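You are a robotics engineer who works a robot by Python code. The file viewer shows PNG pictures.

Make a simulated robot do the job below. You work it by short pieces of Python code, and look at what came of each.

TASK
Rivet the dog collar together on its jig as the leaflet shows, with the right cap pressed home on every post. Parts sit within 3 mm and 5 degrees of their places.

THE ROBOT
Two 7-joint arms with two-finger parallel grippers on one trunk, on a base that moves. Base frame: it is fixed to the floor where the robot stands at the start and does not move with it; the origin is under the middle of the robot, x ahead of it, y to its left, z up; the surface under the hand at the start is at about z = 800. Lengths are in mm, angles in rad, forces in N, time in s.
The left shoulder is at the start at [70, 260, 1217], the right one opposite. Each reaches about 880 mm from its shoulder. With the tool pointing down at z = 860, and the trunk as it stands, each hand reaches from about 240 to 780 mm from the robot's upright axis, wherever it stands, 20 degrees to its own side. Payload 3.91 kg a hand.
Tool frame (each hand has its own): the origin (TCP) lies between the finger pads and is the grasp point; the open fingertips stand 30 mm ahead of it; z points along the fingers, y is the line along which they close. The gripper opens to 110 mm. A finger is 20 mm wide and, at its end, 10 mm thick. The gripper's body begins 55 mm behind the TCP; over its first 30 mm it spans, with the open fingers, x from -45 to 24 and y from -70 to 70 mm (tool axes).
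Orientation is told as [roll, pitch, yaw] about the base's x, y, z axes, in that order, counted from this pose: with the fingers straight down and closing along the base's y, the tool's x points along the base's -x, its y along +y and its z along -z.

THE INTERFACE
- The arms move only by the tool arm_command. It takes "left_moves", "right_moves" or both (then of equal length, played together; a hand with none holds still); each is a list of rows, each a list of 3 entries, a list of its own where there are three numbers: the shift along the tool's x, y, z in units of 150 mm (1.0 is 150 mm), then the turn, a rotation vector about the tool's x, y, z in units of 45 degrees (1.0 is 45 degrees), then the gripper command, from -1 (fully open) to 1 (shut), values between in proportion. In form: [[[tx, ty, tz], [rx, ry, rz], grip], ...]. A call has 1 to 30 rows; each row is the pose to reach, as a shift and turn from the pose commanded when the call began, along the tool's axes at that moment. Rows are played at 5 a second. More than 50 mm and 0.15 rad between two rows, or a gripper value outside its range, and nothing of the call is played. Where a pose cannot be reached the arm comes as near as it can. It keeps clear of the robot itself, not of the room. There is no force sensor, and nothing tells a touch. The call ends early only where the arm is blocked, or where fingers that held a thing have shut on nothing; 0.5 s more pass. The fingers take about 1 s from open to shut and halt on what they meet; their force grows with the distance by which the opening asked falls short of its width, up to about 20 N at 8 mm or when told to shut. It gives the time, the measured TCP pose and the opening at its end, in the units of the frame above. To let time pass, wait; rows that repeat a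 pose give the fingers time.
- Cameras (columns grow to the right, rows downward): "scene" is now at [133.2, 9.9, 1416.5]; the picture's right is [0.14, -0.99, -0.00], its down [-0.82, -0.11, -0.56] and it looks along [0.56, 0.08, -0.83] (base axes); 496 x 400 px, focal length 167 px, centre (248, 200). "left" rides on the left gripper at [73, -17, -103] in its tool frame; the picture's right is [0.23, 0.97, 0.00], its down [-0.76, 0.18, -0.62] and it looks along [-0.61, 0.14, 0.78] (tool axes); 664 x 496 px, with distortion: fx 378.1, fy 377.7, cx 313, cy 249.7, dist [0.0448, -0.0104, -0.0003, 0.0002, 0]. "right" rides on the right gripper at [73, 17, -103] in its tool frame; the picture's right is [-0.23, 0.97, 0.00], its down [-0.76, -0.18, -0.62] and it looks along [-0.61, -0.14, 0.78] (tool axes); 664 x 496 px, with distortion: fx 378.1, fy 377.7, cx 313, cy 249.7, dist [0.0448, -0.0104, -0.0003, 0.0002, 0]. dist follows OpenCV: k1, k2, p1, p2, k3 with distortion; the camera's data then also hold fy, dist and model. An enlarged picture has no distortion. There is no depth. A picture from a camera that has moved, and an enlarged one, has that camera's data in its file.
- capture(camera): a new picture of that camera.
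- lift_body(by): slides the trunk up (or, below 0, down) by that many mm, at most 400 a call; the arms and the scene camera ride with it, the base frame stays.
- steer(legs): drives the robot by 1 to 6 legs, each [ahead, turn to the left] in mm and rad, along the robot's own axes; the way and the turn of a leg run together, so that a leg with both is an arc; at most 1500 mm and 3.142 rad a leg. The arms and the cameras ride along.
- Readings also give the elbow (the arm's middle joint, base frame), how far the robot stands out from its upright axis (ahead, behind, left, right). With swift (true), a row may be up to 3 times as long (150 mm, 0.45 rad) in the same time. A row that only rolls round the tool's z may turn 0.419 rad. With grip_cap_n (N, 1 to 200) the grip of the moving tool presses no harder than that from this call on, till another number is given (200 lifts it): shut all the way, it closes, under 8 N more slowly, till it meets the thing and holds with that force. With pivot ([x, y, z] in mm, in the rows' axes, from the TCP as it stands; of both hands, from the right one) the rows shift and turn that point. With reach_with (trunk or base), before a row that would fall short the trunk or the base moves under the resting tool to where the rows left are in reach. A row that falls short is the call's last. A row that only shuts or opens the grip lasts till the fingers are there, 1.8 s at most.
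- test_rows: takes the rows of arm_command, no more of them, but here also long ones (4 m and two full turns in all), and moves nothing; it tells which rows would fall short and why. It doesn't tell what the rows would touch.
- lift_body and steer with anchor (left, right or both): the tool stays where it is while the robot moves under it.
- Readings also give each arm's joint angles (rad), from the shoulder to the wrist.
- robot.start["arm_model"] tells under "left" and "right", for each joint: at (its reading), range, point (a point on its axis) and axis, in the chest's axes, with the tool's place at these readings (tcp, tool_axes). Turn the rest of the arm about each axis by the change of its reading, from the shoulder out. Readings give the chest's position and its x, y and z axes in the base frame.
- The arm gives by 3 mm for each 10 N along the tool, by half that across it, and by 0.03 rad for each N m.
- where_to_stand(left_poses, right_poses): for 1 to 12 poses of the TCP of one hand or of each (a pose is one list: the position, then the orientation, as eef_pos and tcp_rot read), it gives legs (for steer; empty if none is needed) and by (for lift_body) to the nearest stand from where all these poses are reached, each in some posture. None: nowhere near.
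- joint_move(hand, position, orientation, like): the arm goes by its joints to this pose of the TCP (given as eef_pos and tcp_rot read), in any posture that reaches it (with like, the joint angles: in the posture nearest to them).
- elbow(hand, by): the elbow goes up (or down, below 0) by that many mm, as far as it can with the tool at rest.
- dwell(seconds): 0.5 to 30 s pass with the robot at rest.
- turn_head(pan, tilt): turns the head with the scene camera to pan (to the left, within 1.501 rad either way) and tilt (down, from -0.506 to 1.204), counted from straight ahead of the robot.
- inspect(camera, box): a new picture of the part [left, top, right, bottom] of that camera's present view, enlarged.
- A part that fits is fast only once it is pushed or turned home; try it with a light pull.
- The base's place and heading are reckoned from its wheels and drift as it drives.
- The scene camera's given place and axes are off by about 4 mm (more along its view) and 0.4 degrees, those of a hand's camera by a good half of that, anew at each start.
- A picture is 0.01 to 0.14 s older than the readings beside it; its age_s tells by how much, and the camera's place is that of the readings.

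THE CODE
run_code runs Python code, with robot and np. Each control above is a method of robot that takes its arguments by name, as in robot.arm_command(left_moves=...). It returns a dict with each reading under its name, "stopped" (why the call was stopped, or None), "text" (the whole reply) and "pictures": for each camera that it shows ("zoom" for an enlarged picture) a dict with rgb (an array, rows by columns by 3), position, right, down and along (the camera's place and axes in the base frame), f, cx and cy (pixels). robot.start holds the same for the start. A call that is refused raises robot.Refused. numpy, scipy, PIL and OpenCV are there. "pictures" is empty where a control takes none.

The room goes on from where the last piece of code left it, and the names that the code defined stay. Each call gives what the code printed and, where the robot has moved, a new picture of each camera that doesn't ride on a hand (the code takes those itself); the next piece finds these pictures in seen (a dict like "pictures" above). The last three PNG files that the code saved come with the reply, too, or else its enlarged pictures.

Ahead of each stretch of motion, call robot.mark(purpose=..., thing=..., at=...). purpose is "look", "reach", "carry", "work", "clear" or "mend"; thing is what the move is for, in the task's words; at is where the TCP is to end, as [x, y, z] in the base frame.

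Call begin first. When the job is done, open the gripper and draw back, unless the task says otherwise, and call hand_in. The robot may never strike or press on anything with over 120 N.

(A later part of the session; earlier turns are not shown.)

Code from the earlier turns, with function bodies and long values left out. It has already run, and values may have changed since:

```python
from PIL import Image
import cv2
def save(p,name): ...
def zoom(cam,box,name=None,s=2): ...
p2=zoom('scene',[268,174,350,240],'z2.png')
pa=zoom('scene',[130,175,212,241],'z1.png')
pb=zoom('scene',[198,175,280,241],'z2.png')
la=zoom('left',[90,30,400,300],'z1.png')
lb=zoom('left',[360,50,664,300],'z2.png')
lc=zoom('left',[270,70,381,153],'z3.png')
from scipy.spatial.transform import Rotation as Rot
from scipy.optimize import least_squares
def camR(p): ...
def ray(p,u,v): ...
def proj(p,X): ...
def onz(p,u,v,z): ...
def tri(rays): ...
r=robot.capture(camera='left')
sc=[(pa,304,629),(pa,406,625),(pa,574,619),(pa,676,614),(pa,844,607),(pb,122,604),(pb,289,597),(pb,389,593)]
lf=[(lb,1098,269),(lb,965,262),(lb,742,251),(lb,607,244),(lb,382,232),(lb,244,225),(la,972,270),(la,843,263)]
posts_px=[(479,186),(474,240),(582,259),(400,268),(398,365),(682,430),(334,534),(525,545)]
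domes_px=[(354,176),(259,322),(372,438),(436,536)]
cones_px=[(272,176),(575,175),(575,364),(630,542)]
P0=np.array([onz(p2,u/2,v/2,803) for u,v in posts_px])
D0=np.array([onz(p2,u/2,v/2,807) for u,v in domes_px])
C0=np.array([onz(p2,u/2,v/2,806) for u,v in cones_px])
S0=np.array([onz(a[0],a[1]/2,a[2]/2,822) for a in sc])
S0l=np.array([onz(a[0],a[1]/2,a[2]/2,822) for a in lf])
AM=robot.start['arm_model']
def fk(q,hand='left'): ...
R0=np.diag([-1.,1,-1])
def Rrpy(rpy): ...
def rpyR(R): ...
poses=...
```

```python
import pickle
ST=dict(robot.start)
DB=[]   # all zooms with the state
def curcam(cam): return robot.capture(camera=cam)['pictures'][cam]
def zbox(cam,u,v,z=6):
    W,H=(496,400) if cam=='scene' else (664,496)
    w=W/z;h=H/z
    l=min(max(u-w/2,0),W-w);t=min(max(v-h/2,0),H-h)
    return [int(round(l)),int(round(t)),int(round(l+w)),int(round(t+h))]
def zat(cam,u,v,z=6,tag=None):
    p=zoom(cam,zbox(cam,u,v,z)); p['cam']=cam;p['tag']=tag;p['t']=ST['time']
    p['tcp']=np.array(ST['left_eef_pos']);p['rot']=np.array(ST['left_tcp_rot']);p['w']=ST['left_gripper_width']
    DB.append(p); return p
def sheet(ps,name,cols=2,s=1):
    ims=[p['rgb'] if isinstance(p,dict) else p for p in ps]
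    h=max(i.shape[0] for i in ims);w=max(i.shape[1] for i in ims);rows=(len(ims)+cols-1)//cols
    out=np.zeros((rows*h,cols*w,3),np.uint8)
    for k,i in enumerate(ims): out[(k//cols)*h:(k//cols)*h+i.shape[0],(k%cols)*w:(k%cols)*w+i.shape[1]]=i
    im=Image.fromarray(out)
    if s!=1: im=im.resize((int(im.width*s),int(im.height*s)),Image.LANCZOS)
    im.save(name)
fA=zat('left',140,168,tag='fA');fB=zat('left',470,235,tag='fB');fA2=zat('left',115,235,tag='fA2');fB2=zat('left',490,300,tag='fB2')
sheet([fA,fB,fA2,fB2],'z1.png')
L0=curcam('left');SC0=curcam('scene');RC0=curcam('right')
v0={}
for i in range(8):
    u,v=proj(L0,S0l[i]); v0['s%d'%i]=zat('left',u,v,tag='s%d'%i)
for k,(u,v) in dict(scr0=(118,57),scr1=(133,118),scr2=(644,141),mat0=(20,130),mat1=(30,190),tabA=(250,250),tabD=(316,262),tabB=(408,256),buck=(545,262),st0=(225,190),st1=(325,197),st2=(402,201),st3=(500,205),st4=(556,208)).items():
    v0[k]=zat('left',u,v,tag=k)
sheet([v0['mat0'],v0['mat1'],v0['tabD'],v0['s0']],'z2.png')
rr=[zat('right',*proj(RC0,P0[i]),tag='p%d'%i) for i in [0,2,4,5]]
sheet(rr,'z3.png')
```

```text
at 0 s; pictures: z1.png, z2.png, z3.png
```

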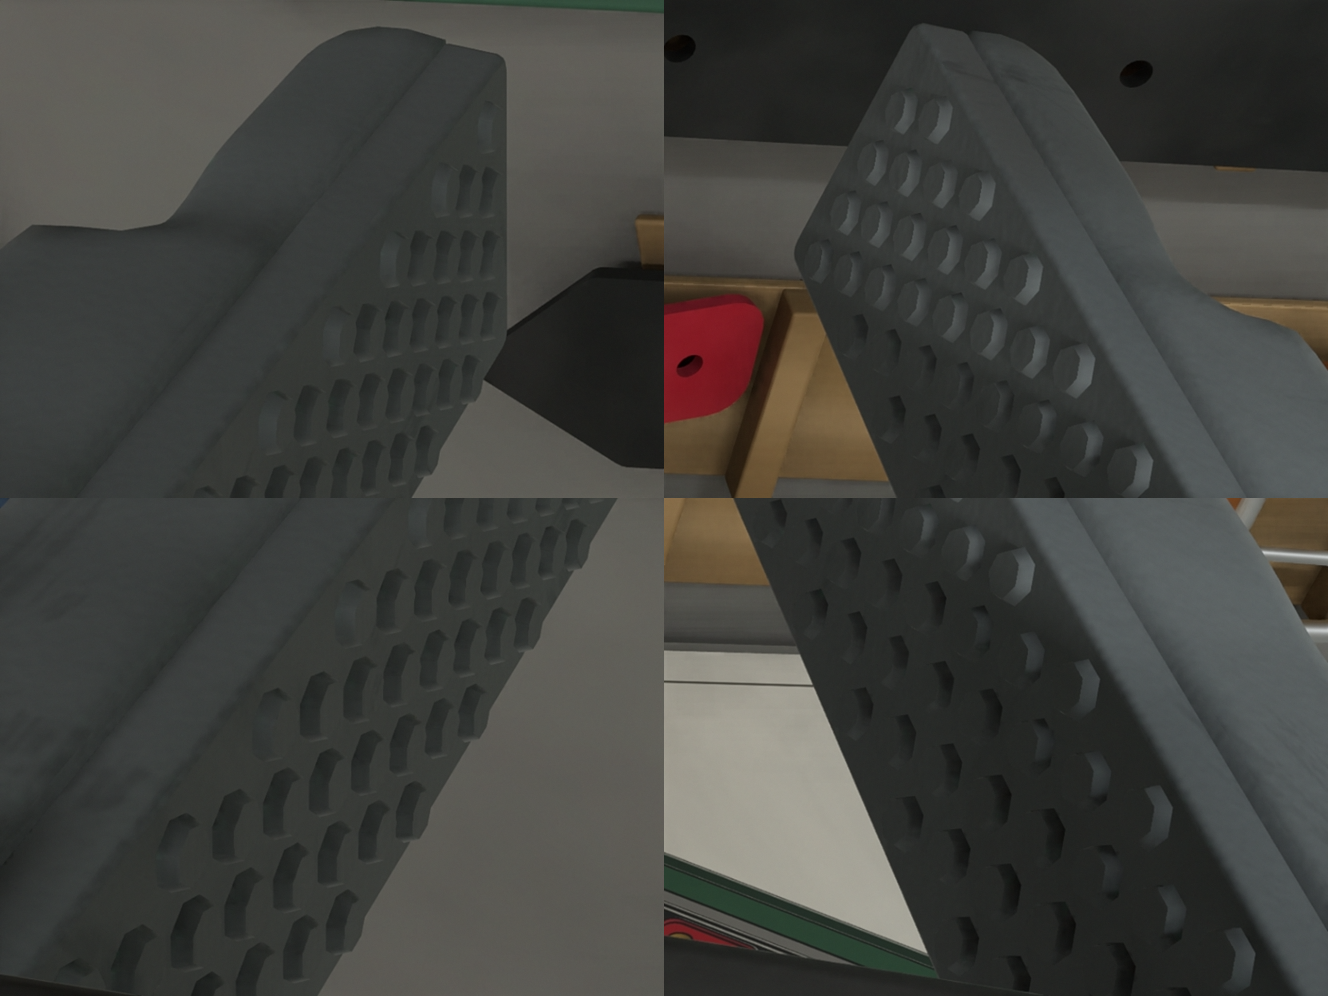

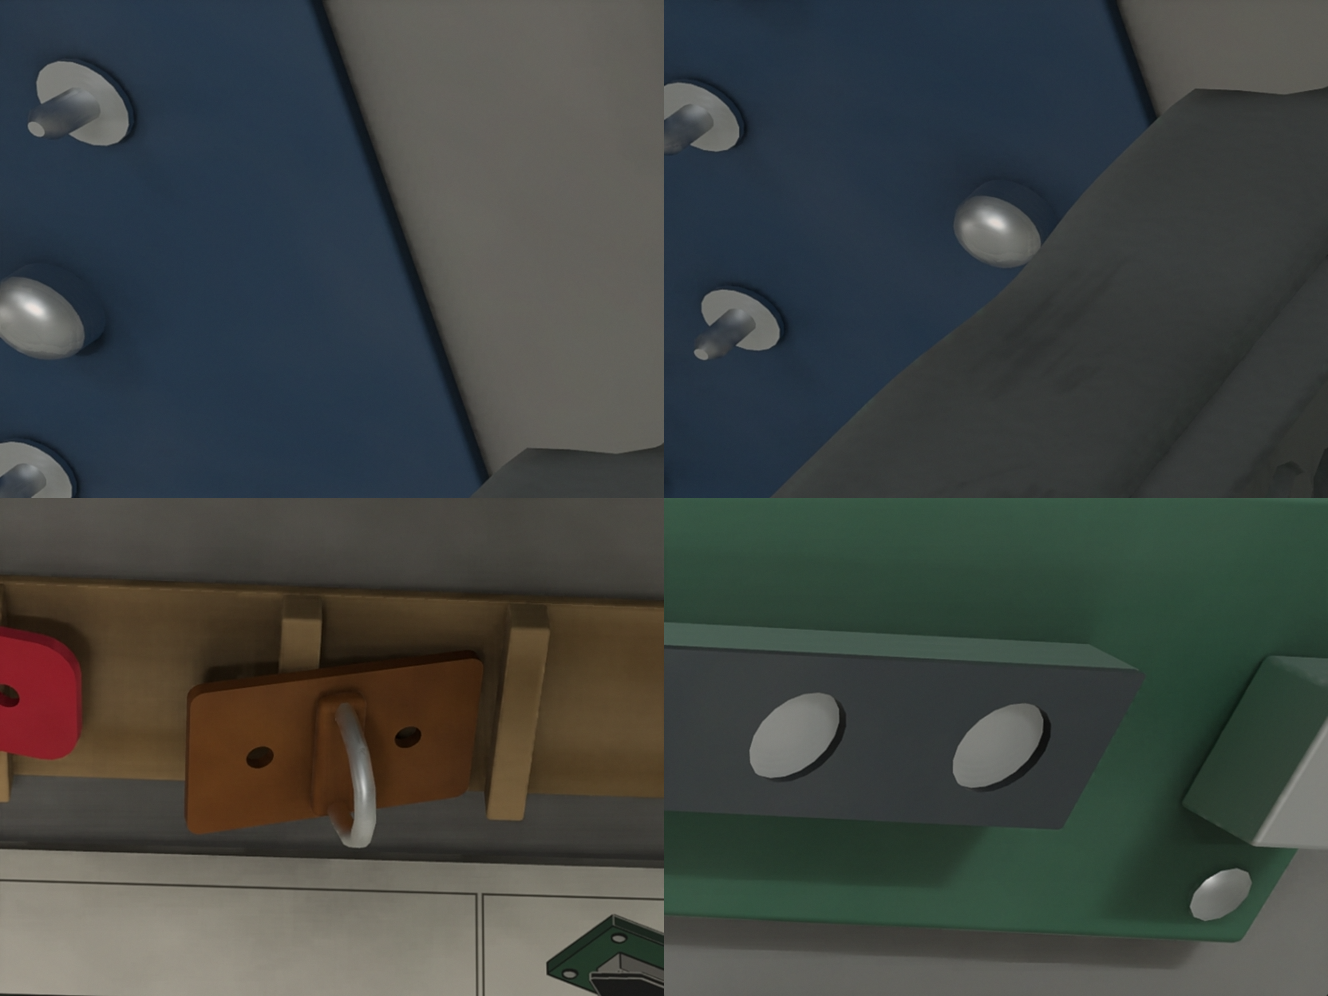

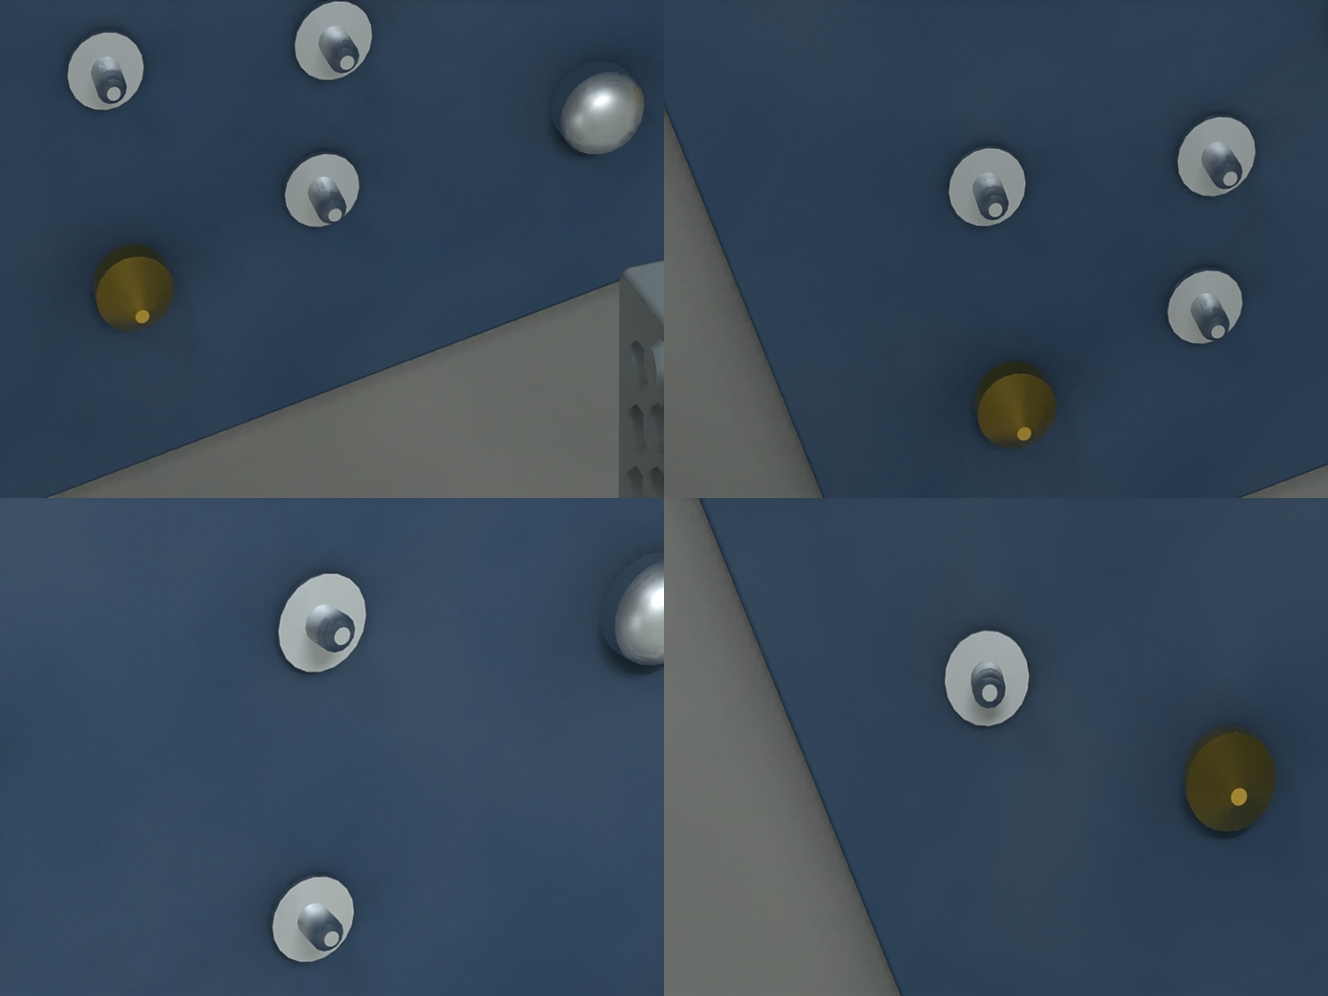

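```python
sheet([v0['tabA'],v0['tabB'],v0['buck'],v0['st1']],'z1.png')
rng=np.array(AM['left']['range']); q0=np.array(AM['left']['at'])
def ik(p,R,qi,hand='left'):
    mid=rng.mean(1);half=(rng[:,1]-rng[:,0])/2
    def f(q):
        a,B,_=fk(q,hand)
        return np.r_[(a-p),Rot.from_matrix(B@R.T).as_rotvec()*300,0.3*((q-mid)/half)**5]
    s=least_squares(f,np.clip(qi,rng[:,0]+1e-3,rng[:,1]-1e-3),bounds=(rng[:,0],rng[:,1]),max_nfev=60)
    return s.x,np.linalg.norm(s.fun[:6])
def tochest(p,yaw,stand):
    bx,by,h,dz=stand;Rz=Rot.from_euler('z',h).as_matrix()
    c=np.array([bx,by,0])+Rz@np.array([10.7,5.2,1218.6+dz])
    return Rz.T@(np.array(p)-c),Rz.T@Rrpy([0,0,yaw])
TA=0.179
def evalstand(stand,ym,yj,ys):
    print('stand',stand)
    for n,p,y in [('p0',[*P0[0][:2],835],ym),('c1',[*C0[1][:2],835],ym),('p5',[*P0[5][:2],835],ym),('p6',[*P0[6][:2],835],ym),('s7',[*S0l[7][:2],855],yj),('s3',[*S0l[3][:2],855],yj),('s0',[*S0l[0][:2],855],yj),('strap',[495,230,840],ys),('buck',[551,414,840],ys),('tabA',[592,98,840],ys),('s0b',[360,382,850],ys),('s7b',[405,132,850],ys)]:
        q,e=ik(*tochest(p,y,stand),q0); print(n,q,round(e,1),'margin',round(np.min(np.minimum(q-rng[:,0],rng[:,1]-q)),2))
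evalstand((0,0,-0.5,-50),-0.6,-0.3,TA-np.pi/2)
evalstand((100,-170,-0.2,0),-0.4,0,TA-np.pi/2)
```

```text
stand (0, 0, -0.5, -50)
p0 [ 1.9  -0.06 -2.57  1.44 -0.59  0.33 -3.  ] 106.5 margin 0.0
c1 [ 1.87 -0.1  -2.57  1.33 -0.57  0.4  -3.  ] 110.9 margin 0.0
p5 [ 1.89 -0.23 -2.57  1.37 -0.53  0.45 -3.  ] 45.0 margin 0.0
p6 [ 1.98 -0.06 -2.57  1.85 -0.52  0.17 -3.  ] 14.7 margin 0.0
s7 [ 1.97  0.61 -2.57  2.51 -0.82 -0.31 -2.92] 18.1 margin 0.0
s3 [ 1.74  1.03 -2.42  2.51 -1.22 -0.39 -3.  ] 98.9 margin 0.0
s0 [ 1.54  1.19 -2.53  2.51 -1.34 -0.75 -3.  ] 148.6 margin 0.0
strap [ 1.49  0.32 -2.57  2.51 -1.47 -0.84 -3.  ] 181.6 margin 0.0
buck [ 1.49  0.58 -2.57  2.51 -1.47 -0.82 -3.  ] 296.9 margin 0.0
tabA [ 1.65  0.21 -2.56  2.51 -1.47 -0.86 -3.  ] 198.4 margin 0.0
s0b [ 1.14  0.54 -2.57  2.51 -1.47 -1.   -3.  ] 230.6 margin 0.0
s7b [ 1.56  0.03 -2.52  2.51 -1.27 -0.67 -3.  ] 134.5 margin 0.0
stand (100, -170, -0.2, 0)
p0 [ 1.86 -0.17 -2.57  1.65 -0.56  0.17 -3.  ] 56.0 margin 0.0
c1 [ 1.85 -0.23 -2.57  1.54 -0.54  0.25 -3.  ] 53.7 margin 0.0
p5 [ 1.82 -0.27 -2.46  1.67 -0.6   0.16 -3.  ] 0.0 margin 0.0
p6 [ 1.64  0.12 -2.19  2.12 -1.   -0.23 -3.  ] 0.0 margin 0.0
s7 [ 1.69  0.78 -2.53  2.51 -0.93 -0.55 -3.  ] 31.6 margin 0.0
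s3 [ 1.31  1.2  -2.12  2.51 -1.46 -0.69 -3.  ] 104.5 margin 0.0
s0 [ 1.42  1.3  -2.48  2.51 -1.47 -0.95 -3.  ] 160.7 margin 0.0
strap [ 1.41  0.18 -2.57  2.51 -1.47 -0.78 -3.  ] 226.4 margin 0.0
buck [ 1.48  0.43 -2.57  2.51 -1.47 -0.77 -3.  ] 366.2 margin 0.0
tabA [ 1.54  0.04 -2.57  2.51 -1.47 -0.85 -3.  ] 197.8 margin 0.0
s0b [ 1.18  0.41 -2.57  2.51 -1.47 -0.82 -3.  ] 310.3 margin 0.0
s7b [ 1.3   0.01 -2.57  2.51 -1.47 -0.81 -3.  ] 151.4 margin 0.0
at 0 s; pictures: z1.png
```

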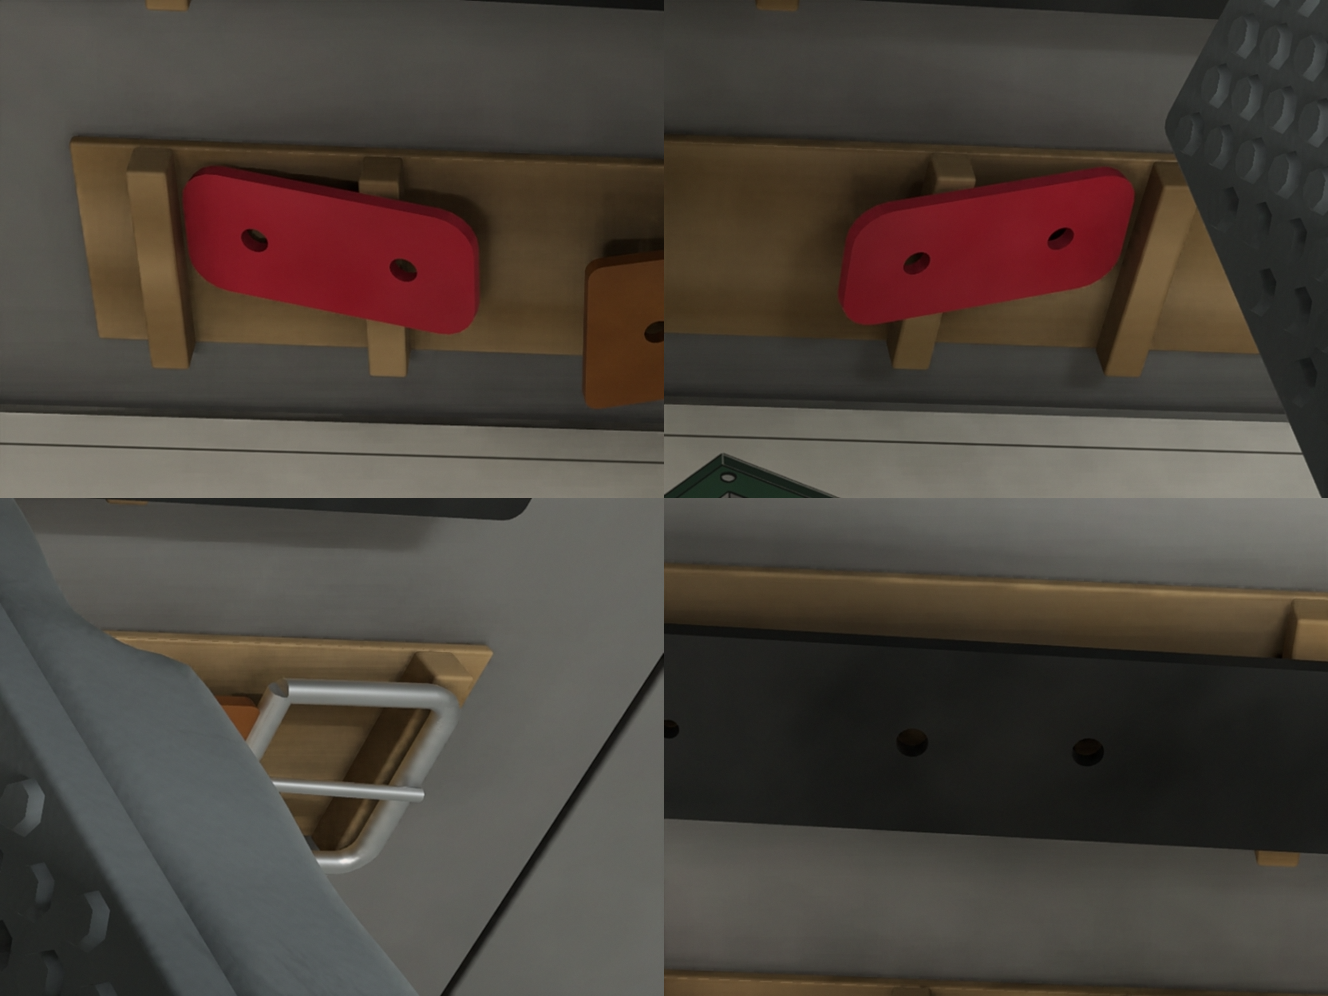

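```python
q1=np.array([1.3,0.5,-1.5,1.8,-0.5,0.3,-1.0])
def ikbest(p,R):
    best=None
    for qi in [q0,q1,np.array([0.6,0.5,-1.0,1.5,-0.5,0.8,-0.5])]:
        q,e=ik(p,R,qi); m=np.min(np.minimum(q-rng[:,0],rng[:,1]-q))
        if best is None or (e-m)<best[1]-best[2]: best=(q,e,m)
    return best
def evalstand(stand,ym,yj,ys):
    print('stand',stand)
    for n,p,y in [('p0',[*P0[0][:2],835],ym),('c1',[*C0[1][:2],835],ym),('p5',[*P0[5][:2],835],ym),('p6',[*P0[6][:2],835],ym),('s7',[*S0l[7][:2],855],yj),('s3',[*S0l[3][:2],855],yj),('s3h',[*S0l[3][:2],900],yj),('s0',[*S0l[0][:2],855],yj),('strap',[495,230,840],ys),('buck',[551,414,840],ys),('tabA',[592,98,840],ys)]:
        q,e,m=ikbest(*tochest(p,y,stand)); print(n,q,round(e,1),'margin',round(m,2))
evalstand((0,0,-0.6,-50),1.2,1.75,1.75)
evalstand((60,-170,-0.2,0),1.2,1.75,1.75)
evalstand((80,-70,-0.7,0),1.2,1.75,1.75)
```

```text
stand (0, 0, -0.6, -50)
p0 [ 1.64  0.2  -2.1   1.06 -1.15  0.31 -2.01] 0.0 margin 0.32
c1 [ 1.6   0.06 -2.15  0.79 -1.16  0.43 -2.1 ] 0.0 margin 0.3
p5 [ 1.65  0.05 -2.07  1.22 -1.13  0.25 -1.71] 0.0 margin 0.33
p6 [ 1.71  0.33 -2.06  1.89 -1.11 -0.   -1.4 ] 0.0 margin 0.35
s7 [ 1.95  0.8  -2.57  2.51 -0.88 -0.3  -0.92] 37.5 margin 0.0
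s3 [-0.66  2.21 -0.81  2.51 -0.   -0.38 -1.94] 40.3 margin 0.0
s3h [-0.48  2.35 -0.95  2.51 -0.   -0.17 -1.94] 56.7 margin 0.0
s0 [ 0.4   2.16 -1.67  2.48 -0.35 -0.32 -2.31] 0.0 margin 0.04
strap [ 1.67  1.49 -1.99  2.39 -1.35 -0.21 -1.49] 0.0 margin 0.11
buck [ 0.77  1.86 -1.32  1.92 -1.01  0.02 -2.26] 0.0 margin 0.45
tabA [ 1.75  1.03 -2.1   2.   -1.2  -0.06 -1.43] 0.0 margin 0.27
stand (60, -170, -0.2, 0)
p0 [ 1.55  0.07 -2.05  1.24 -1.11  0.14 -2.11] 0.0 margin 0.35
c1 [ 1.53 -0.05 -2.06  1.06 -1.13  0.2  -2.15] 0.0 margin 0.34
p5 [ 1.56 -0.06 -2.02  1.47 -1.12  0.04 -1.77] 0.0 margin 0.34
p6 [ 1.58  0.21 -2.07  2.   -1.11 -0.19 -1.57] 0.0 margin 0.36
s7 [ 1.73  0.93 -2.42  2.51 -1.02 -0.49 -1.36] 0.0 margin 0.0
s3 [ 0.9   1.68 -1.47  2.34 -1.1  -0.32 -2.18] 0.0 margin 0.17
s3h [ 0.91  1.74 -1.29  2.42 -1.24 -0.21 -2.1 ] 0.0 margin 0.09
s0 [ 0.26  1.92 -1.25  2.08 -0.57 -0.08 -2.58] 0.0 margin 0.42
strap [ 1.53  1.32 -2.    2.09 -1.17 -0.23 -2.04] 0.0 margin 0.3
buck [ 1.57  1.42 -2.03  1.44 -1.13  0.06 -2.73] 0.0 margin 0.27
tabA [ 1.64  0.84 -2.14  1.86 -1.07 -0.09 -1.78] 0.0 margin 0.4
stand (80, -70, -0.7, 0)
p0 [ 1.57  0.57 -2.03  1.71 -1.12 -0.06 -1.68] 0.0 margin 0.35
c1 [ 1.56  0.48 -2.02  1.58 -1.12 -0.   -1.71] 0.0 margin 0.35
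p5 [ 1.57  0.31 -2.04  1.8  -1.11 -0.09 -1.35] 0.0 margin 0.36
p6 [ 1.56  0.46 -2.12  2.29 -1.14 -0.35 -1.06] 0.0 margin 0.23
s7 [ 1.41  1.34 -2.57  2.51 -0.64 -0.77 -1.53] 74.9 margin 0.0
s3 [ 0.77  2.05 -2.4   2.51  0.   -0.6  -2.61] 7.7 margin 0.0
s3h [ 0.56  2.16 -2.23  2.51  0.   -0.4  -2.61] 30.5 margin 0.0
s0 [ 0.92  2.35 -2.46  2.25 -0.18 -0.23 -2.81] 0.0 margin 0.11
strap [ 0.57  1.85 -1.62  2.44 -0.61 -0.52 -1.94] 0.0 margin 0.07
buck [ 0.62  2.03 -1.89  1.91 -0.33  0.04 -2.43] 0.0 margin 0.54
tabA [ 1.37  1.42 -1.88  2.3  -1.2  -0.35 -1.44] 0.0 margin 0.21
at 0 s; pictures: none, as the robot has not moved
```

```python
qr0=np.array(AM['right']['at'])
def ikb(p,R,hand):
    best=None
    seeds=[q0,q1] if hand=='left' else [qr0,q1*np.array([1,1,1,1,1,1,-1])]
    for qi in seeds:
        q,e=ik(p,R,qi,hand); m=np.min(np.minimum(q-rng[:,0],rng[:,1]-q))
        if best is None or (e-m)<best[1]-best[2]: best=(q,e,m)
    return best
def ev2(stand):
    print('stand',stand); yr=TA-np.pi/2; yl=TA+np.pi/2
    for h,n,p,y in [('right','p0',[*P0[0][:2],835],yr),('right','c3',[*C0[3][:2],880],yr),('right','p6',[*P0[6][:2],880],yr),('right','mid',[445,-30,900],yr),('right','s7',[*S0l[7][:2],855],yr),('right','s3',[*S0l[3][:2],855],yr),('right','s0',[*S0l[0][:2],850],yr),('left','strap',[495,230,840],yl),('left','buck',[551,414,840],yl),('left','tabA',[592,98,835],yl),('left','s0',[*S0l[0][:2],880],yl),('left','s3',[*S0l[3][:2],880],yl),('left','s7',[*S0l[7][:2],855],yl)]:
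        q,e,m=ikb(*tochest(p,y,stand),h); print(h,n,q,round(e,1),'margin',round(m,2))
ev2((50,10,0.4,0));ev2((70,12,0.33,0))
print(robot.arm_command.__doc__)
```

```text
stand (50, 10, 0.4, 0)
right p0 [ 1.55  0.99 -2.    1.77 -1.14 -0.09 -2.16] 0.0 margin 0.33
right c3 [ 1.71  1.23 -2.13  2.4  -1.25 -0.27 -1.8 ] 0.0 margin 0.11
right p6 [ 1.7   0.85 -2.15  2.42 -1.18 -0.28 -1.43] 0.0 margin 0.09
right mid [ 1.76  0.42 -2.12  2.42 -1.12 -0.22 -1.02] 0.0 margin 0.09
right s7 [ 1.63  0.02 -2.05  2.05 -1.11 -0.15 -0.94] 0.0 margin 0.36
right s3 [ 1.55 -0.35 -1.93  1.41 -1.22  0.04 -1.14] 0.0 margin 0.05
right s0 [ 1.29 -0.4  -1.57  1.08 -1.4  -0.28 -1.48] 64.5 margin 0.0
left strap [ 1.58 -0.   -2.03  1.52 -1.11  0.04 -1.83] 0.0 margin 0.35
left buck [ 1.56  0.19 -2.09  1.13 -1.1   0.21 -2.37] 0.0 margin 0.37
left tabA [ 1.35 -0.4  -1.66  0.69 -1.37 -0.13 -2.28] 20.5 margin 0.0
left s0 [ 1.7   0.57 -2.08  2.1  -1.14 -0.11 -1.88] 0.0 margin 0.33
left s3 [ 1.7   0.24 -2.06  2.1  -1.1  -0.11 -1.56] 0.0 margin 0.36
left s7 [ 1.6  -0.2  -1.99  1.8  -1.15 -0.06 -1.38] 0.0 margin 0.2
stand (70, 12, 0.33, 0)
right p0 [ 1.58  0.9  -2.05  1.79 -1.11 -0.09 -2.12] 0.0 margin 0.35
right c3 [ 1.71  1.12 -2.14  2.43 -1.22 -0.28 -1.75] 0.0 margin 0.09
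right p6 [ 1.7   0.73 -2.15  2.43 -1.16 -0.29 -1.38] 0.0 margin 0.08
right mid [ 1.76  0.31 -2.11  2.42 -1.1  -0.22 -0.99] 0.0 margin 0.1
right s7 [ 1.62 -0.08 -2.04  2.03 -1.12 -0.14 -0.94] 0.0 margin 0.32
right s3 [ 1.37 -0.4  -1.7   1.32 -1.47 -0.16 -1.27] 3.7 margin 0.0
right s0 [ 1.25 -0.4  -1.56  1.18 -1.38 -0.32 -1.47] 88.3 margin 0.0
left strap [ 1.59  0.1  -2.04  1.7  -1.1  -0.03 -1.71] 0.0 margin 0.36
left buck [ 1.58  0.37 -2.05  1.36 -1.1   0.11 -2.27] 0.0 margin 0.36
left tabA [ 1.49 -0.35 -2.    0.94 -1.2   0.17 -1.96] 0.0 margin 0.05
left s0 [ 1.7   0.69 -2.1   2.24 -1.15 -0.18 -1.8 ] 0.0 margin 0.27
left s3 [ 1.7   0.31 -2.08  2.24 -1.12 -0.18 -1.44] 0.0 margin 0.27
left s7 [ 1.61 -0.15 -2.01  1.94 -1.14 -0.11 -1.24] 0.0 margin 0.25
None
at 0 s; pictures: none, as the robot has not moved
```

```python
def ev3(stand):
    print('stand',stand); y=TA+np.pi/2
    for n,p in [('c1',[*C0[1][:2],835]),('c3',[*C0[3][:2],870]),('p6',[*P0[6][:2],870]),('mid',[460,-30,880]),('s7',[*S0l[7][:2],880]),('s3',[*S0l[3][:2],855]),('s0',[*S0l[0][:2],845]),('strap',[495,230,840]),('buck',[551,425,838]),('tabA',[592,98,835])]:
        q,e=ik(*tochest(p,y,stand),np.array([1.6,0.6,-2,1.8,-1.1,0,1.5]),'right'); print(n,q,round(e,1),'margin',round(np.min(np.minimum(q-rng[:,0],rng[:,1]-q)),2))
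for s in [(0,0,0.65,0),(0,0,0.8,0),(0,0,1.0,0),(-40,-10,1.0,0),(-30,60,0.6,0)]: ev3(s)
```

```text
stand (0, 0, 0.65, 0)
c1 [ 1.42  1.39 -1.84  1.69 -1.17 -0.07  0.76] 0.0 margin 0.3
c3 [ 0.83  1.62 -1.27  2.34 -1.23 -0.27  1.15] 0.0 margin 0.17
p6 [ 1.65  1.26 -2.1   2.41 -1.24 -0.31  1.57] 0.0 margin 0.1
mid [ 1.7   0.83 -2.14  2.4  -1.18 -0.27  1.96] 0.0 margin 0.11
s7 [ 1.68  0.36 -2.06  2.19 -1.14 -0.16  2.24] 0.0 margin 0.32
s3 [ 1.59 -0.03 -1.99  1.6  -1.15  0.02  2.09] 0.0 margin 0.31
s0 [ 1.5  -0.36 -1.97  0.92 -1.23  0.18  1.79] 0.0 margin 0.04
strap [ 1.58  0.22 -2.03  1.53 -1.11  0.03  1.79] 0.0 margin 0.35
buck [ 1.46 -0.37 -2.57  0.38 -0.88  0.77  1.6 ] 35.0 margin 0.0
tabA [ 1.56  0.6  -2.02  1.63 -1.12 -0.03  1.49] 0.0 margin 0.34
stand (0, 0, 0.8, 0)
c1 [ 1.03  1.63 -1.53  1.76 -1.08 -0.06  0.74] 0.0 margin 0.39
c3 [ 1.17  1.87 -1.74  2.38 -1.1  -0.29  1.05] 0.0 margin 0.14
p6 [ 1.35  1.53 -1.8   2.49 -1.3  -0.35  1.53] 0.0 margin 0.02
mid [ 1.78  1.01 -2.3   2.51 -1.14 -0.36  2.  ] 0.0 margin 0.0
s7 [ 1.7   0.51 -2.11  2.34 -1.14 -0.23  2.36] 0.0 margin 0.18
s3 [ 1.62  0.15 -2.03  1.78 -1.11 -0.03  2.23] 0.0 margin 0.35
s0 [ 1.55 -0.13 -2.01  1.22 -1.15  0.14  2.01] 0.0 margin 0.27
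strap [ 1.55  0.44 -1.97  1.71 -1.17 -0.07  1.87] 0.0 margin 0.3
buck [ 1.46 -0.23 -2.57  0.39 -0.93  0.8   1.58] 4.7 margin 0.0
tabA [ 1.55  0.84 -2.01  1.78 -1.14 -0.1   1.55] 0.0 margin 0.33
stand (0, 0, 1.0, 0)
c1 [ 1.27  1.92 -1.9   1.79 -0.96 -0.03  0.67] 0.0 margin 0.51
c3 [ 1.05  2.17 -1.93  2.35 -0.78 -0.29  0.83] 0.0 margin 0.16
p6 [ 0.53  1.87 -1.41  2.51 -0.78 -0.45  1.29] 0.0 margin 0.01
mid [ 1.97  1.36 -2.57  2.51 -1.12 -0.38  1.83] 25.6 margin 0.0
s7 [ 1.71  0.72 -2.21  2.51 -1.14 -0.35  2.49] 0.0 margin 0.0
s3 [ 1.58  0.41 -1.98  1.99 -1.19 -0.15  2.36] 0.0 margin 0.27
s0 [ 1.58  0.15 -2.02  1.52 -1.12  0.04  2.2 ] 0.0 margin 0.34
strap [ 1.58  0.72 -2.03  1.92 -1.14 -0.14  1.99] 0.0 margin 0.33
buck [ 1.51  0.23 -2.05  0.87 -1.15  0.27  1.53] 0.0 margin 0.31
tabA [ 1.52  1.16 -1.97  1.95 -1.16 -0.18  1.58] 0.0 margin 0.3
stand (-40, -10, 1.0, 0)
c1 [ 1.45  1.85 -1.96  1.63 -1.07  0.    0.6 ] 0.0 margin 0.4
c3 [ 1.07  2.11 -1.84  2.26 -0.86 -0.21  0.86] 0.0 margin 0.25
p6 [ 1.08  1.85 -1.67  2.4  -1.07 -0.31  1.29] 0.0 margin 0.11
mid [ 1.64  1.45 -2.05  2.5  -1.32 -0.31  1.82] 0.0 margin 0.01
s7 [ 1.7   0.85 -2.14  2.4  -1.18 -0.27  2.28] 0.0 margin 0.12
s3 [ 1.58  0.47 -1.98  1.89 -1.19 -0.11  2.21] 0.0 margin 0.28
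s0 [ 1.58  0.19 -2.03  1.42 -1.12  0.08  2.07] 0.0 margin 0.34
strap [ 1.57  0.75 -2.02  1.79 -1.13 -0.09  1.84] 0.0 margin 0.33
buck [ 1.47  0.11 -2.21  0.48 -1.15  0.51  1.34] 0.0 margin 0.32
tabA [ 1.52  1.14 -1.96  1.79 -1.16 -0.11  1.45] 0.0 margin 0.31
stand (-30, 60, 0.6, 0)
c1 [ 1.44  1.35 -1.86  1.46 -1.16  0.02  0.54] 0.0 margin 0.31
c3 [ 1.06  1.67 -1.47  2.16 -1.21 -0.18  0.88] 0.0 margin 0.26
p6 [ 1.62  1.39 -2.01  2.27 -1.27 -0.23  1.26] 0.0 margin 0.2
mid [ 1.71  1.   -2.12  2.34 -1.2  -0.23  1.69] 0.0 margin 0.17
s7 [ 1.67  0.5  -2.06  2.24 -1.17 -0.18  2.1 ] 0.0 margin 0.27
s3 [ 1.62  0.08 -2.03  1.74 -1.11 -0.02  2.07] 0.0 margin 0.35
s0 [ 1.54 -0.22 -1.99  1.21 -1.17  0.13  1.88] 0.0 margin 0.18
strap [ 1.58  0.32 -2.03  1.6  -1.11  0.    1.7 ] 0.0 margin 0.35
buck [ 1.46 -0.33 -2.57  0.39 -0.91  0.78  1.5 ] 19.0 margin 0.0
tabA [ 1.56  0.67 -2.01  1.59 -1.13 -0.01  1.34] 0.0 margin 0.34
at 0 s; pictures: none, as the robot has not moved
```

```python
def upd(r):
    for k in r:
        if k not in('pictures',): ST[k]=r[k]
    if r.get('stopped'): print('STOPPED',r['stopped'])
    return r
robot.mark(purpose='reach',thing='posts on the mat',at=[539,-280,1108])
r=upd(robot.steer(legs=[[0,0.8]],anchor='right')); print(r['text'])
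robot.mark(purpose='look',thing='leaflet',at=[539,-280,1108])
r=upd(robot.turn_head(pan=-0.55,tilt=0.967)); print(r['text'])
```

```text
time: 3.9
left_eef_pos: [308.1, 238.1, 1073.9]
left_tcp_rot: [0.003, 0.002, 0.339]
left_gripper_width: 110.1
left_joint angles: [1.939, 0.342, -1.487, 2.386, -1.457, 0.382, -2.63]
left_elbow: [270.7, 470.9, 1351.8]
right_eef_pos: [532.1, -293.0, 1106.4]
right_tcp_rot: [0.002, -0.002, -0.027]
right_gripper_width: 109.6
right_joint angles: [2.587, 1.079, -2.365, 2.107, -1.478, 0.429, 2.801]
right_elbow: [374.6, -485.5, 1373.3]
trunk travel left (down, up): [-727.0, 213.0]
robot x, y, heading: [0.8, 4.1, 0.335]
stands out: [502.0, 284.0, 428.0, 665.0]
chest position: [8.3, 2.9, 1218.2]
chest axes: [[0.9444, 0.3286, -0.008], [-0.3286, 0.9445, 0.0001], [0.0076, 0.0025, 1.0]]
head pan, tilt: [0.138, 0.967]
cut short: leg 1
time: 5.4
left_eef_pos: [308.2, 238.1, 1073.9]
left_tcp_rot: [0.003, 0.002, 0.339]
left_gripper_width: 110.1
left_joint angles: [1.939, 0.342, -1.487, 2.386, -1.457, 0.382, -2.63]
left_elbow: [270.7, 470.9, 1351.8]
right_eef_pos: [532.0, -293.0, 1106.3]
right_tcp_rot: [0.002, 0.0, -0.027]
right_gripper_width: 109.6
right_joint angles: [2.587, 1.079, -2.365, 2.107, -1.478, 0.429, 2.801]
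right_elbow: [374.6, -485.5, 1373.3]
trunk travel left (down, up): [-727.0, 213.0]
robot x, y, heading: [0.8, 4.1, 0.335]
stands out: [502.0, 284.0, 428.0, 665.0]
chest position: [8.3, 2.8, 1218.2]
chest axes: [[0.9445, 0.3285, -0.0081], [-0.3285, 0.9445, 0.0002], [0.0077, 0.0025, 1.0]]
head pan, tilt: [-0.55, 0.967]
at 5 s; pictures: scene
```

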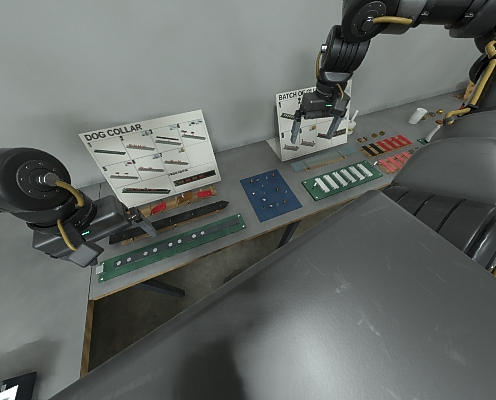

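```python
a=zoom('scene',[78,115,160,181],'z1.png');b=zoom('scene',[140,105,222,171],'z2.png');c=zoom('scene',[100,150,182,216],'z3.png')
```

```text
at 5 s; pictures: z1.png, z2.png, z3.png
```

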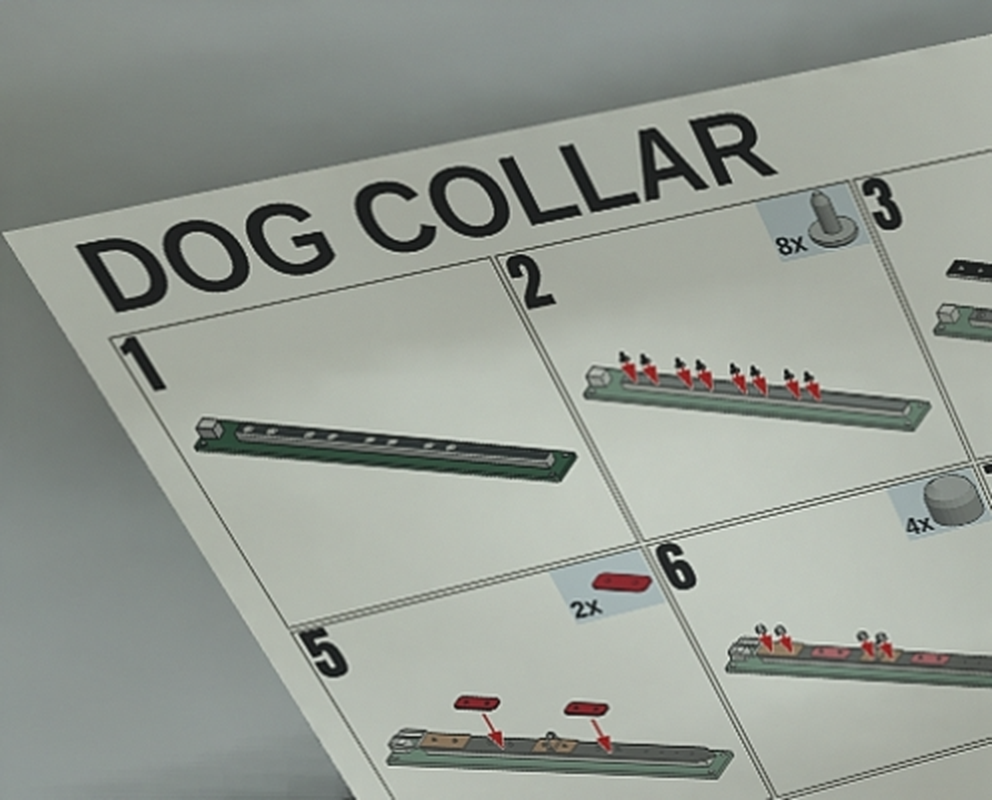

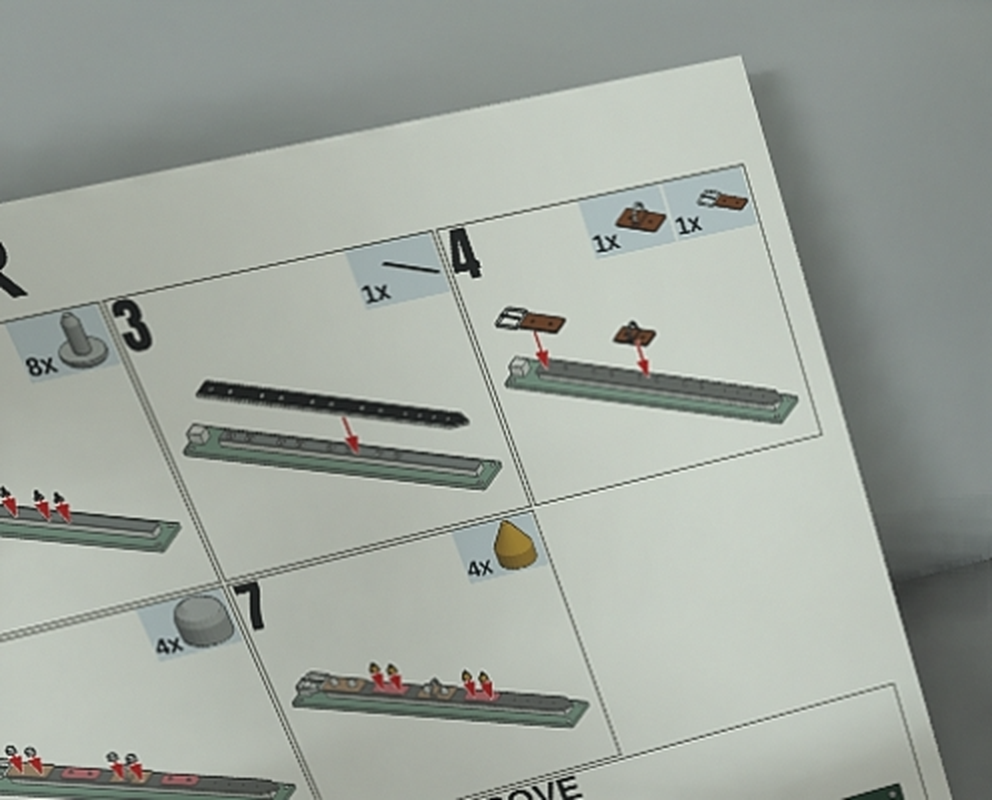

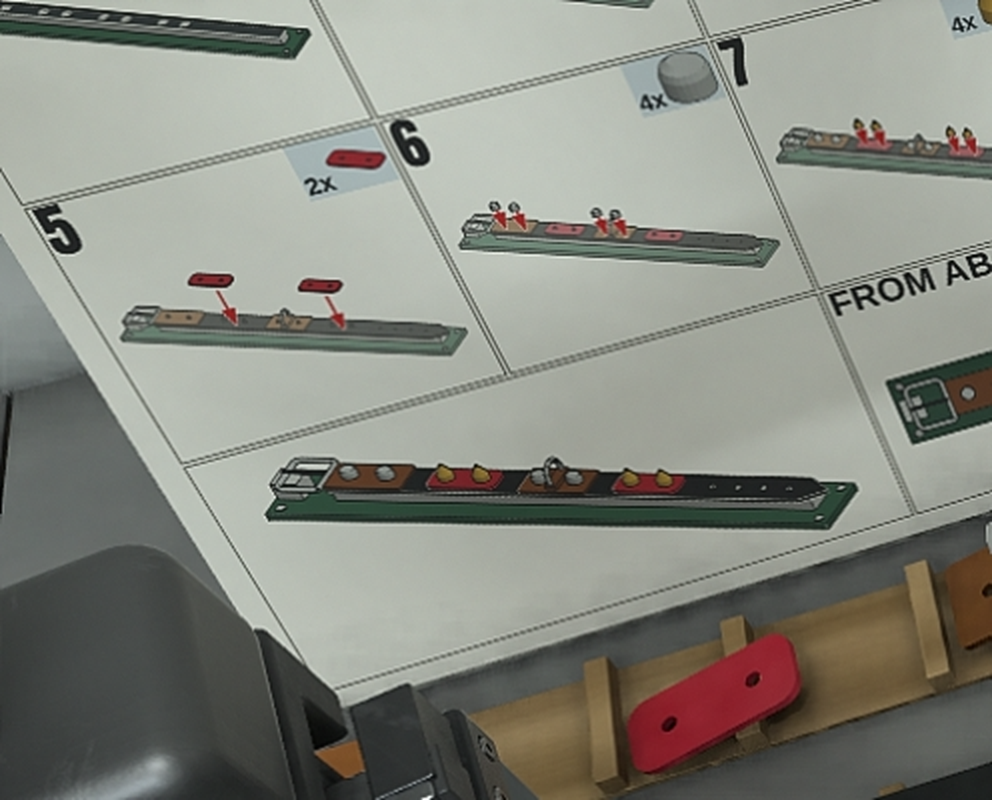

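```python
d=zoom('scene',[150,140,232,206],'z1.png',s=3);e=zoom('scene',[135,175,217,241],'z2.png')
```

```text
at 5 s; pictures: z1.png, z2.png
```

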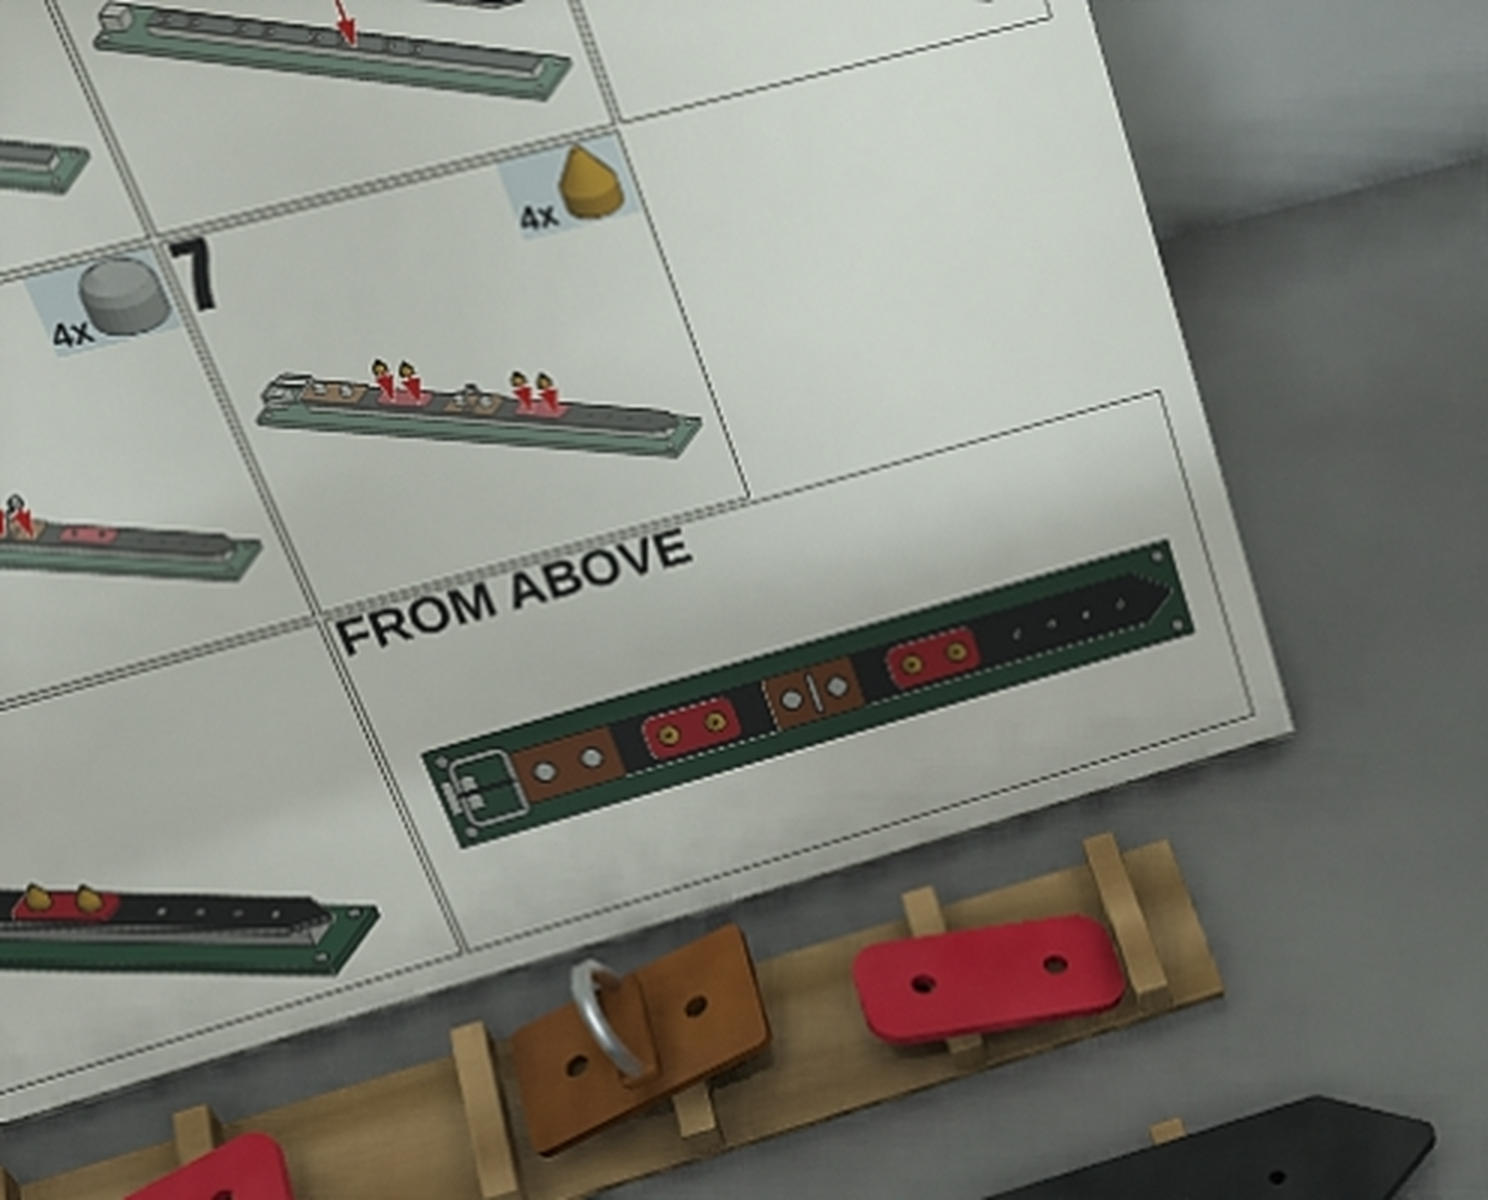

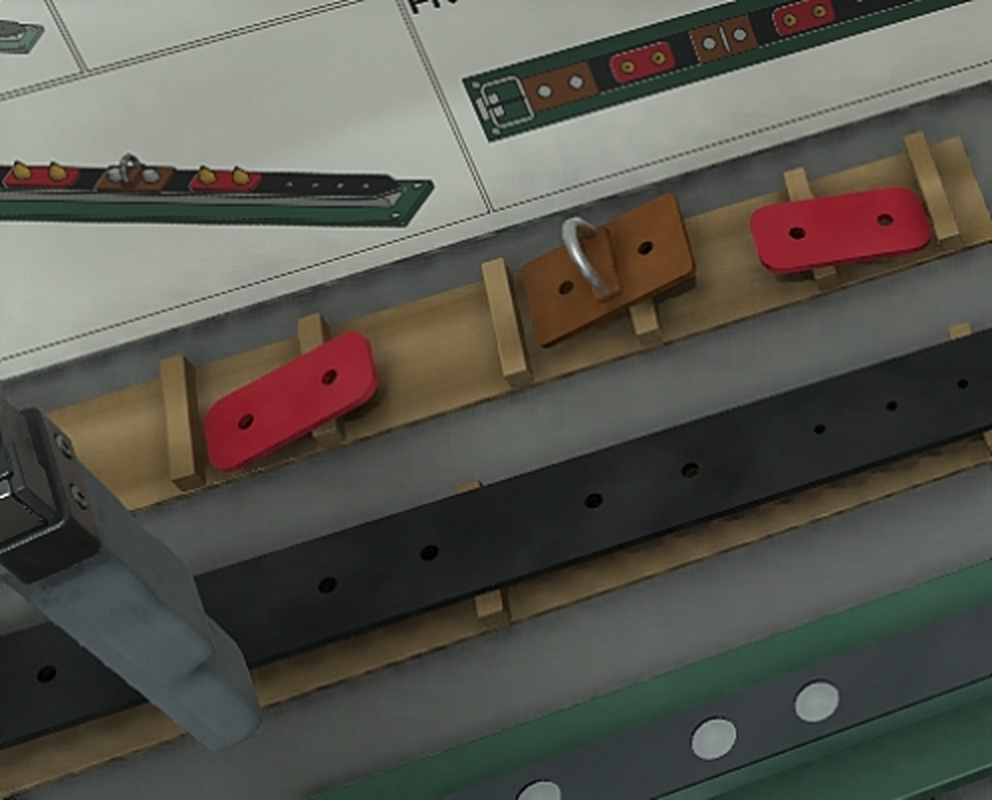

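```python
L1=curcam('left'); save(L1,'z1.png')
v1={}
for i in range(8):
    u,v=proj(L1,S0l[i]); v1['s%d'%i]=zat('left',u,v,tag='s%d'%i)
for k,X in dict(buck=[550,420,818],buck2=[543,465,818],stL=[460,440,818],tabB=[560,285,815],tabD=[590,180,815]).items():
    v1[k]=zat('left',*proj(L1,X),tag=k)
SC1=curcam('scene'); lfz=dict(a=a,b=b,d=d)
robot.mark(purpose='reach',thing='posts on the mat',at=[607,-23,1106])
r=upd(robot.steer(legs=[[0,0.465]])); print(r['text'])
save(curcam('right'),'z2.png');save(curcam('left'),'z3.png')
```

```text
time: 7.6
left_eef_pos: [168.5, 351.3, 1073.6]
left_tcp_rot: [0.004, 0.002, 0.801]
left_gripper_width: 110.1
left_joint angles: [1.937, 0.344, -1.487, 2.384, -1.459, 0.382, -2.634]
left_elbow: [31.0, 546.6, 1349.0]
right_eef_pos: [606.8, -24.7, 1107.6]
right_tcp_rot: [0.003, 0.0, 0.435]
right_gripper_width: 109.6
right_joint angles: [2.583, 1.077, -2.363, 2.107, -1.478, 0.429, 2.803]
right_elbow: [554.6, -268.3, 1375.0]
trunk travel left (down, up): [-727.0, 213.0]
robot x, y, heading: [2.4, 0.9, 0.795]
stands out: [502.0, 284.0, 429.0, 664.0]
chest position: [7.3, 6.2, 1219.1]
chest axes: [[0.6985, 0.7156, -0.0078], [-0.7156, 0.6985, -0.0001], [0.0053, 0.0056, 1.0]]
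head pan, tilt: [-0.55, 0.967]
at 8 s; pictures: scene, z1.png, z2.png, z3.png
```

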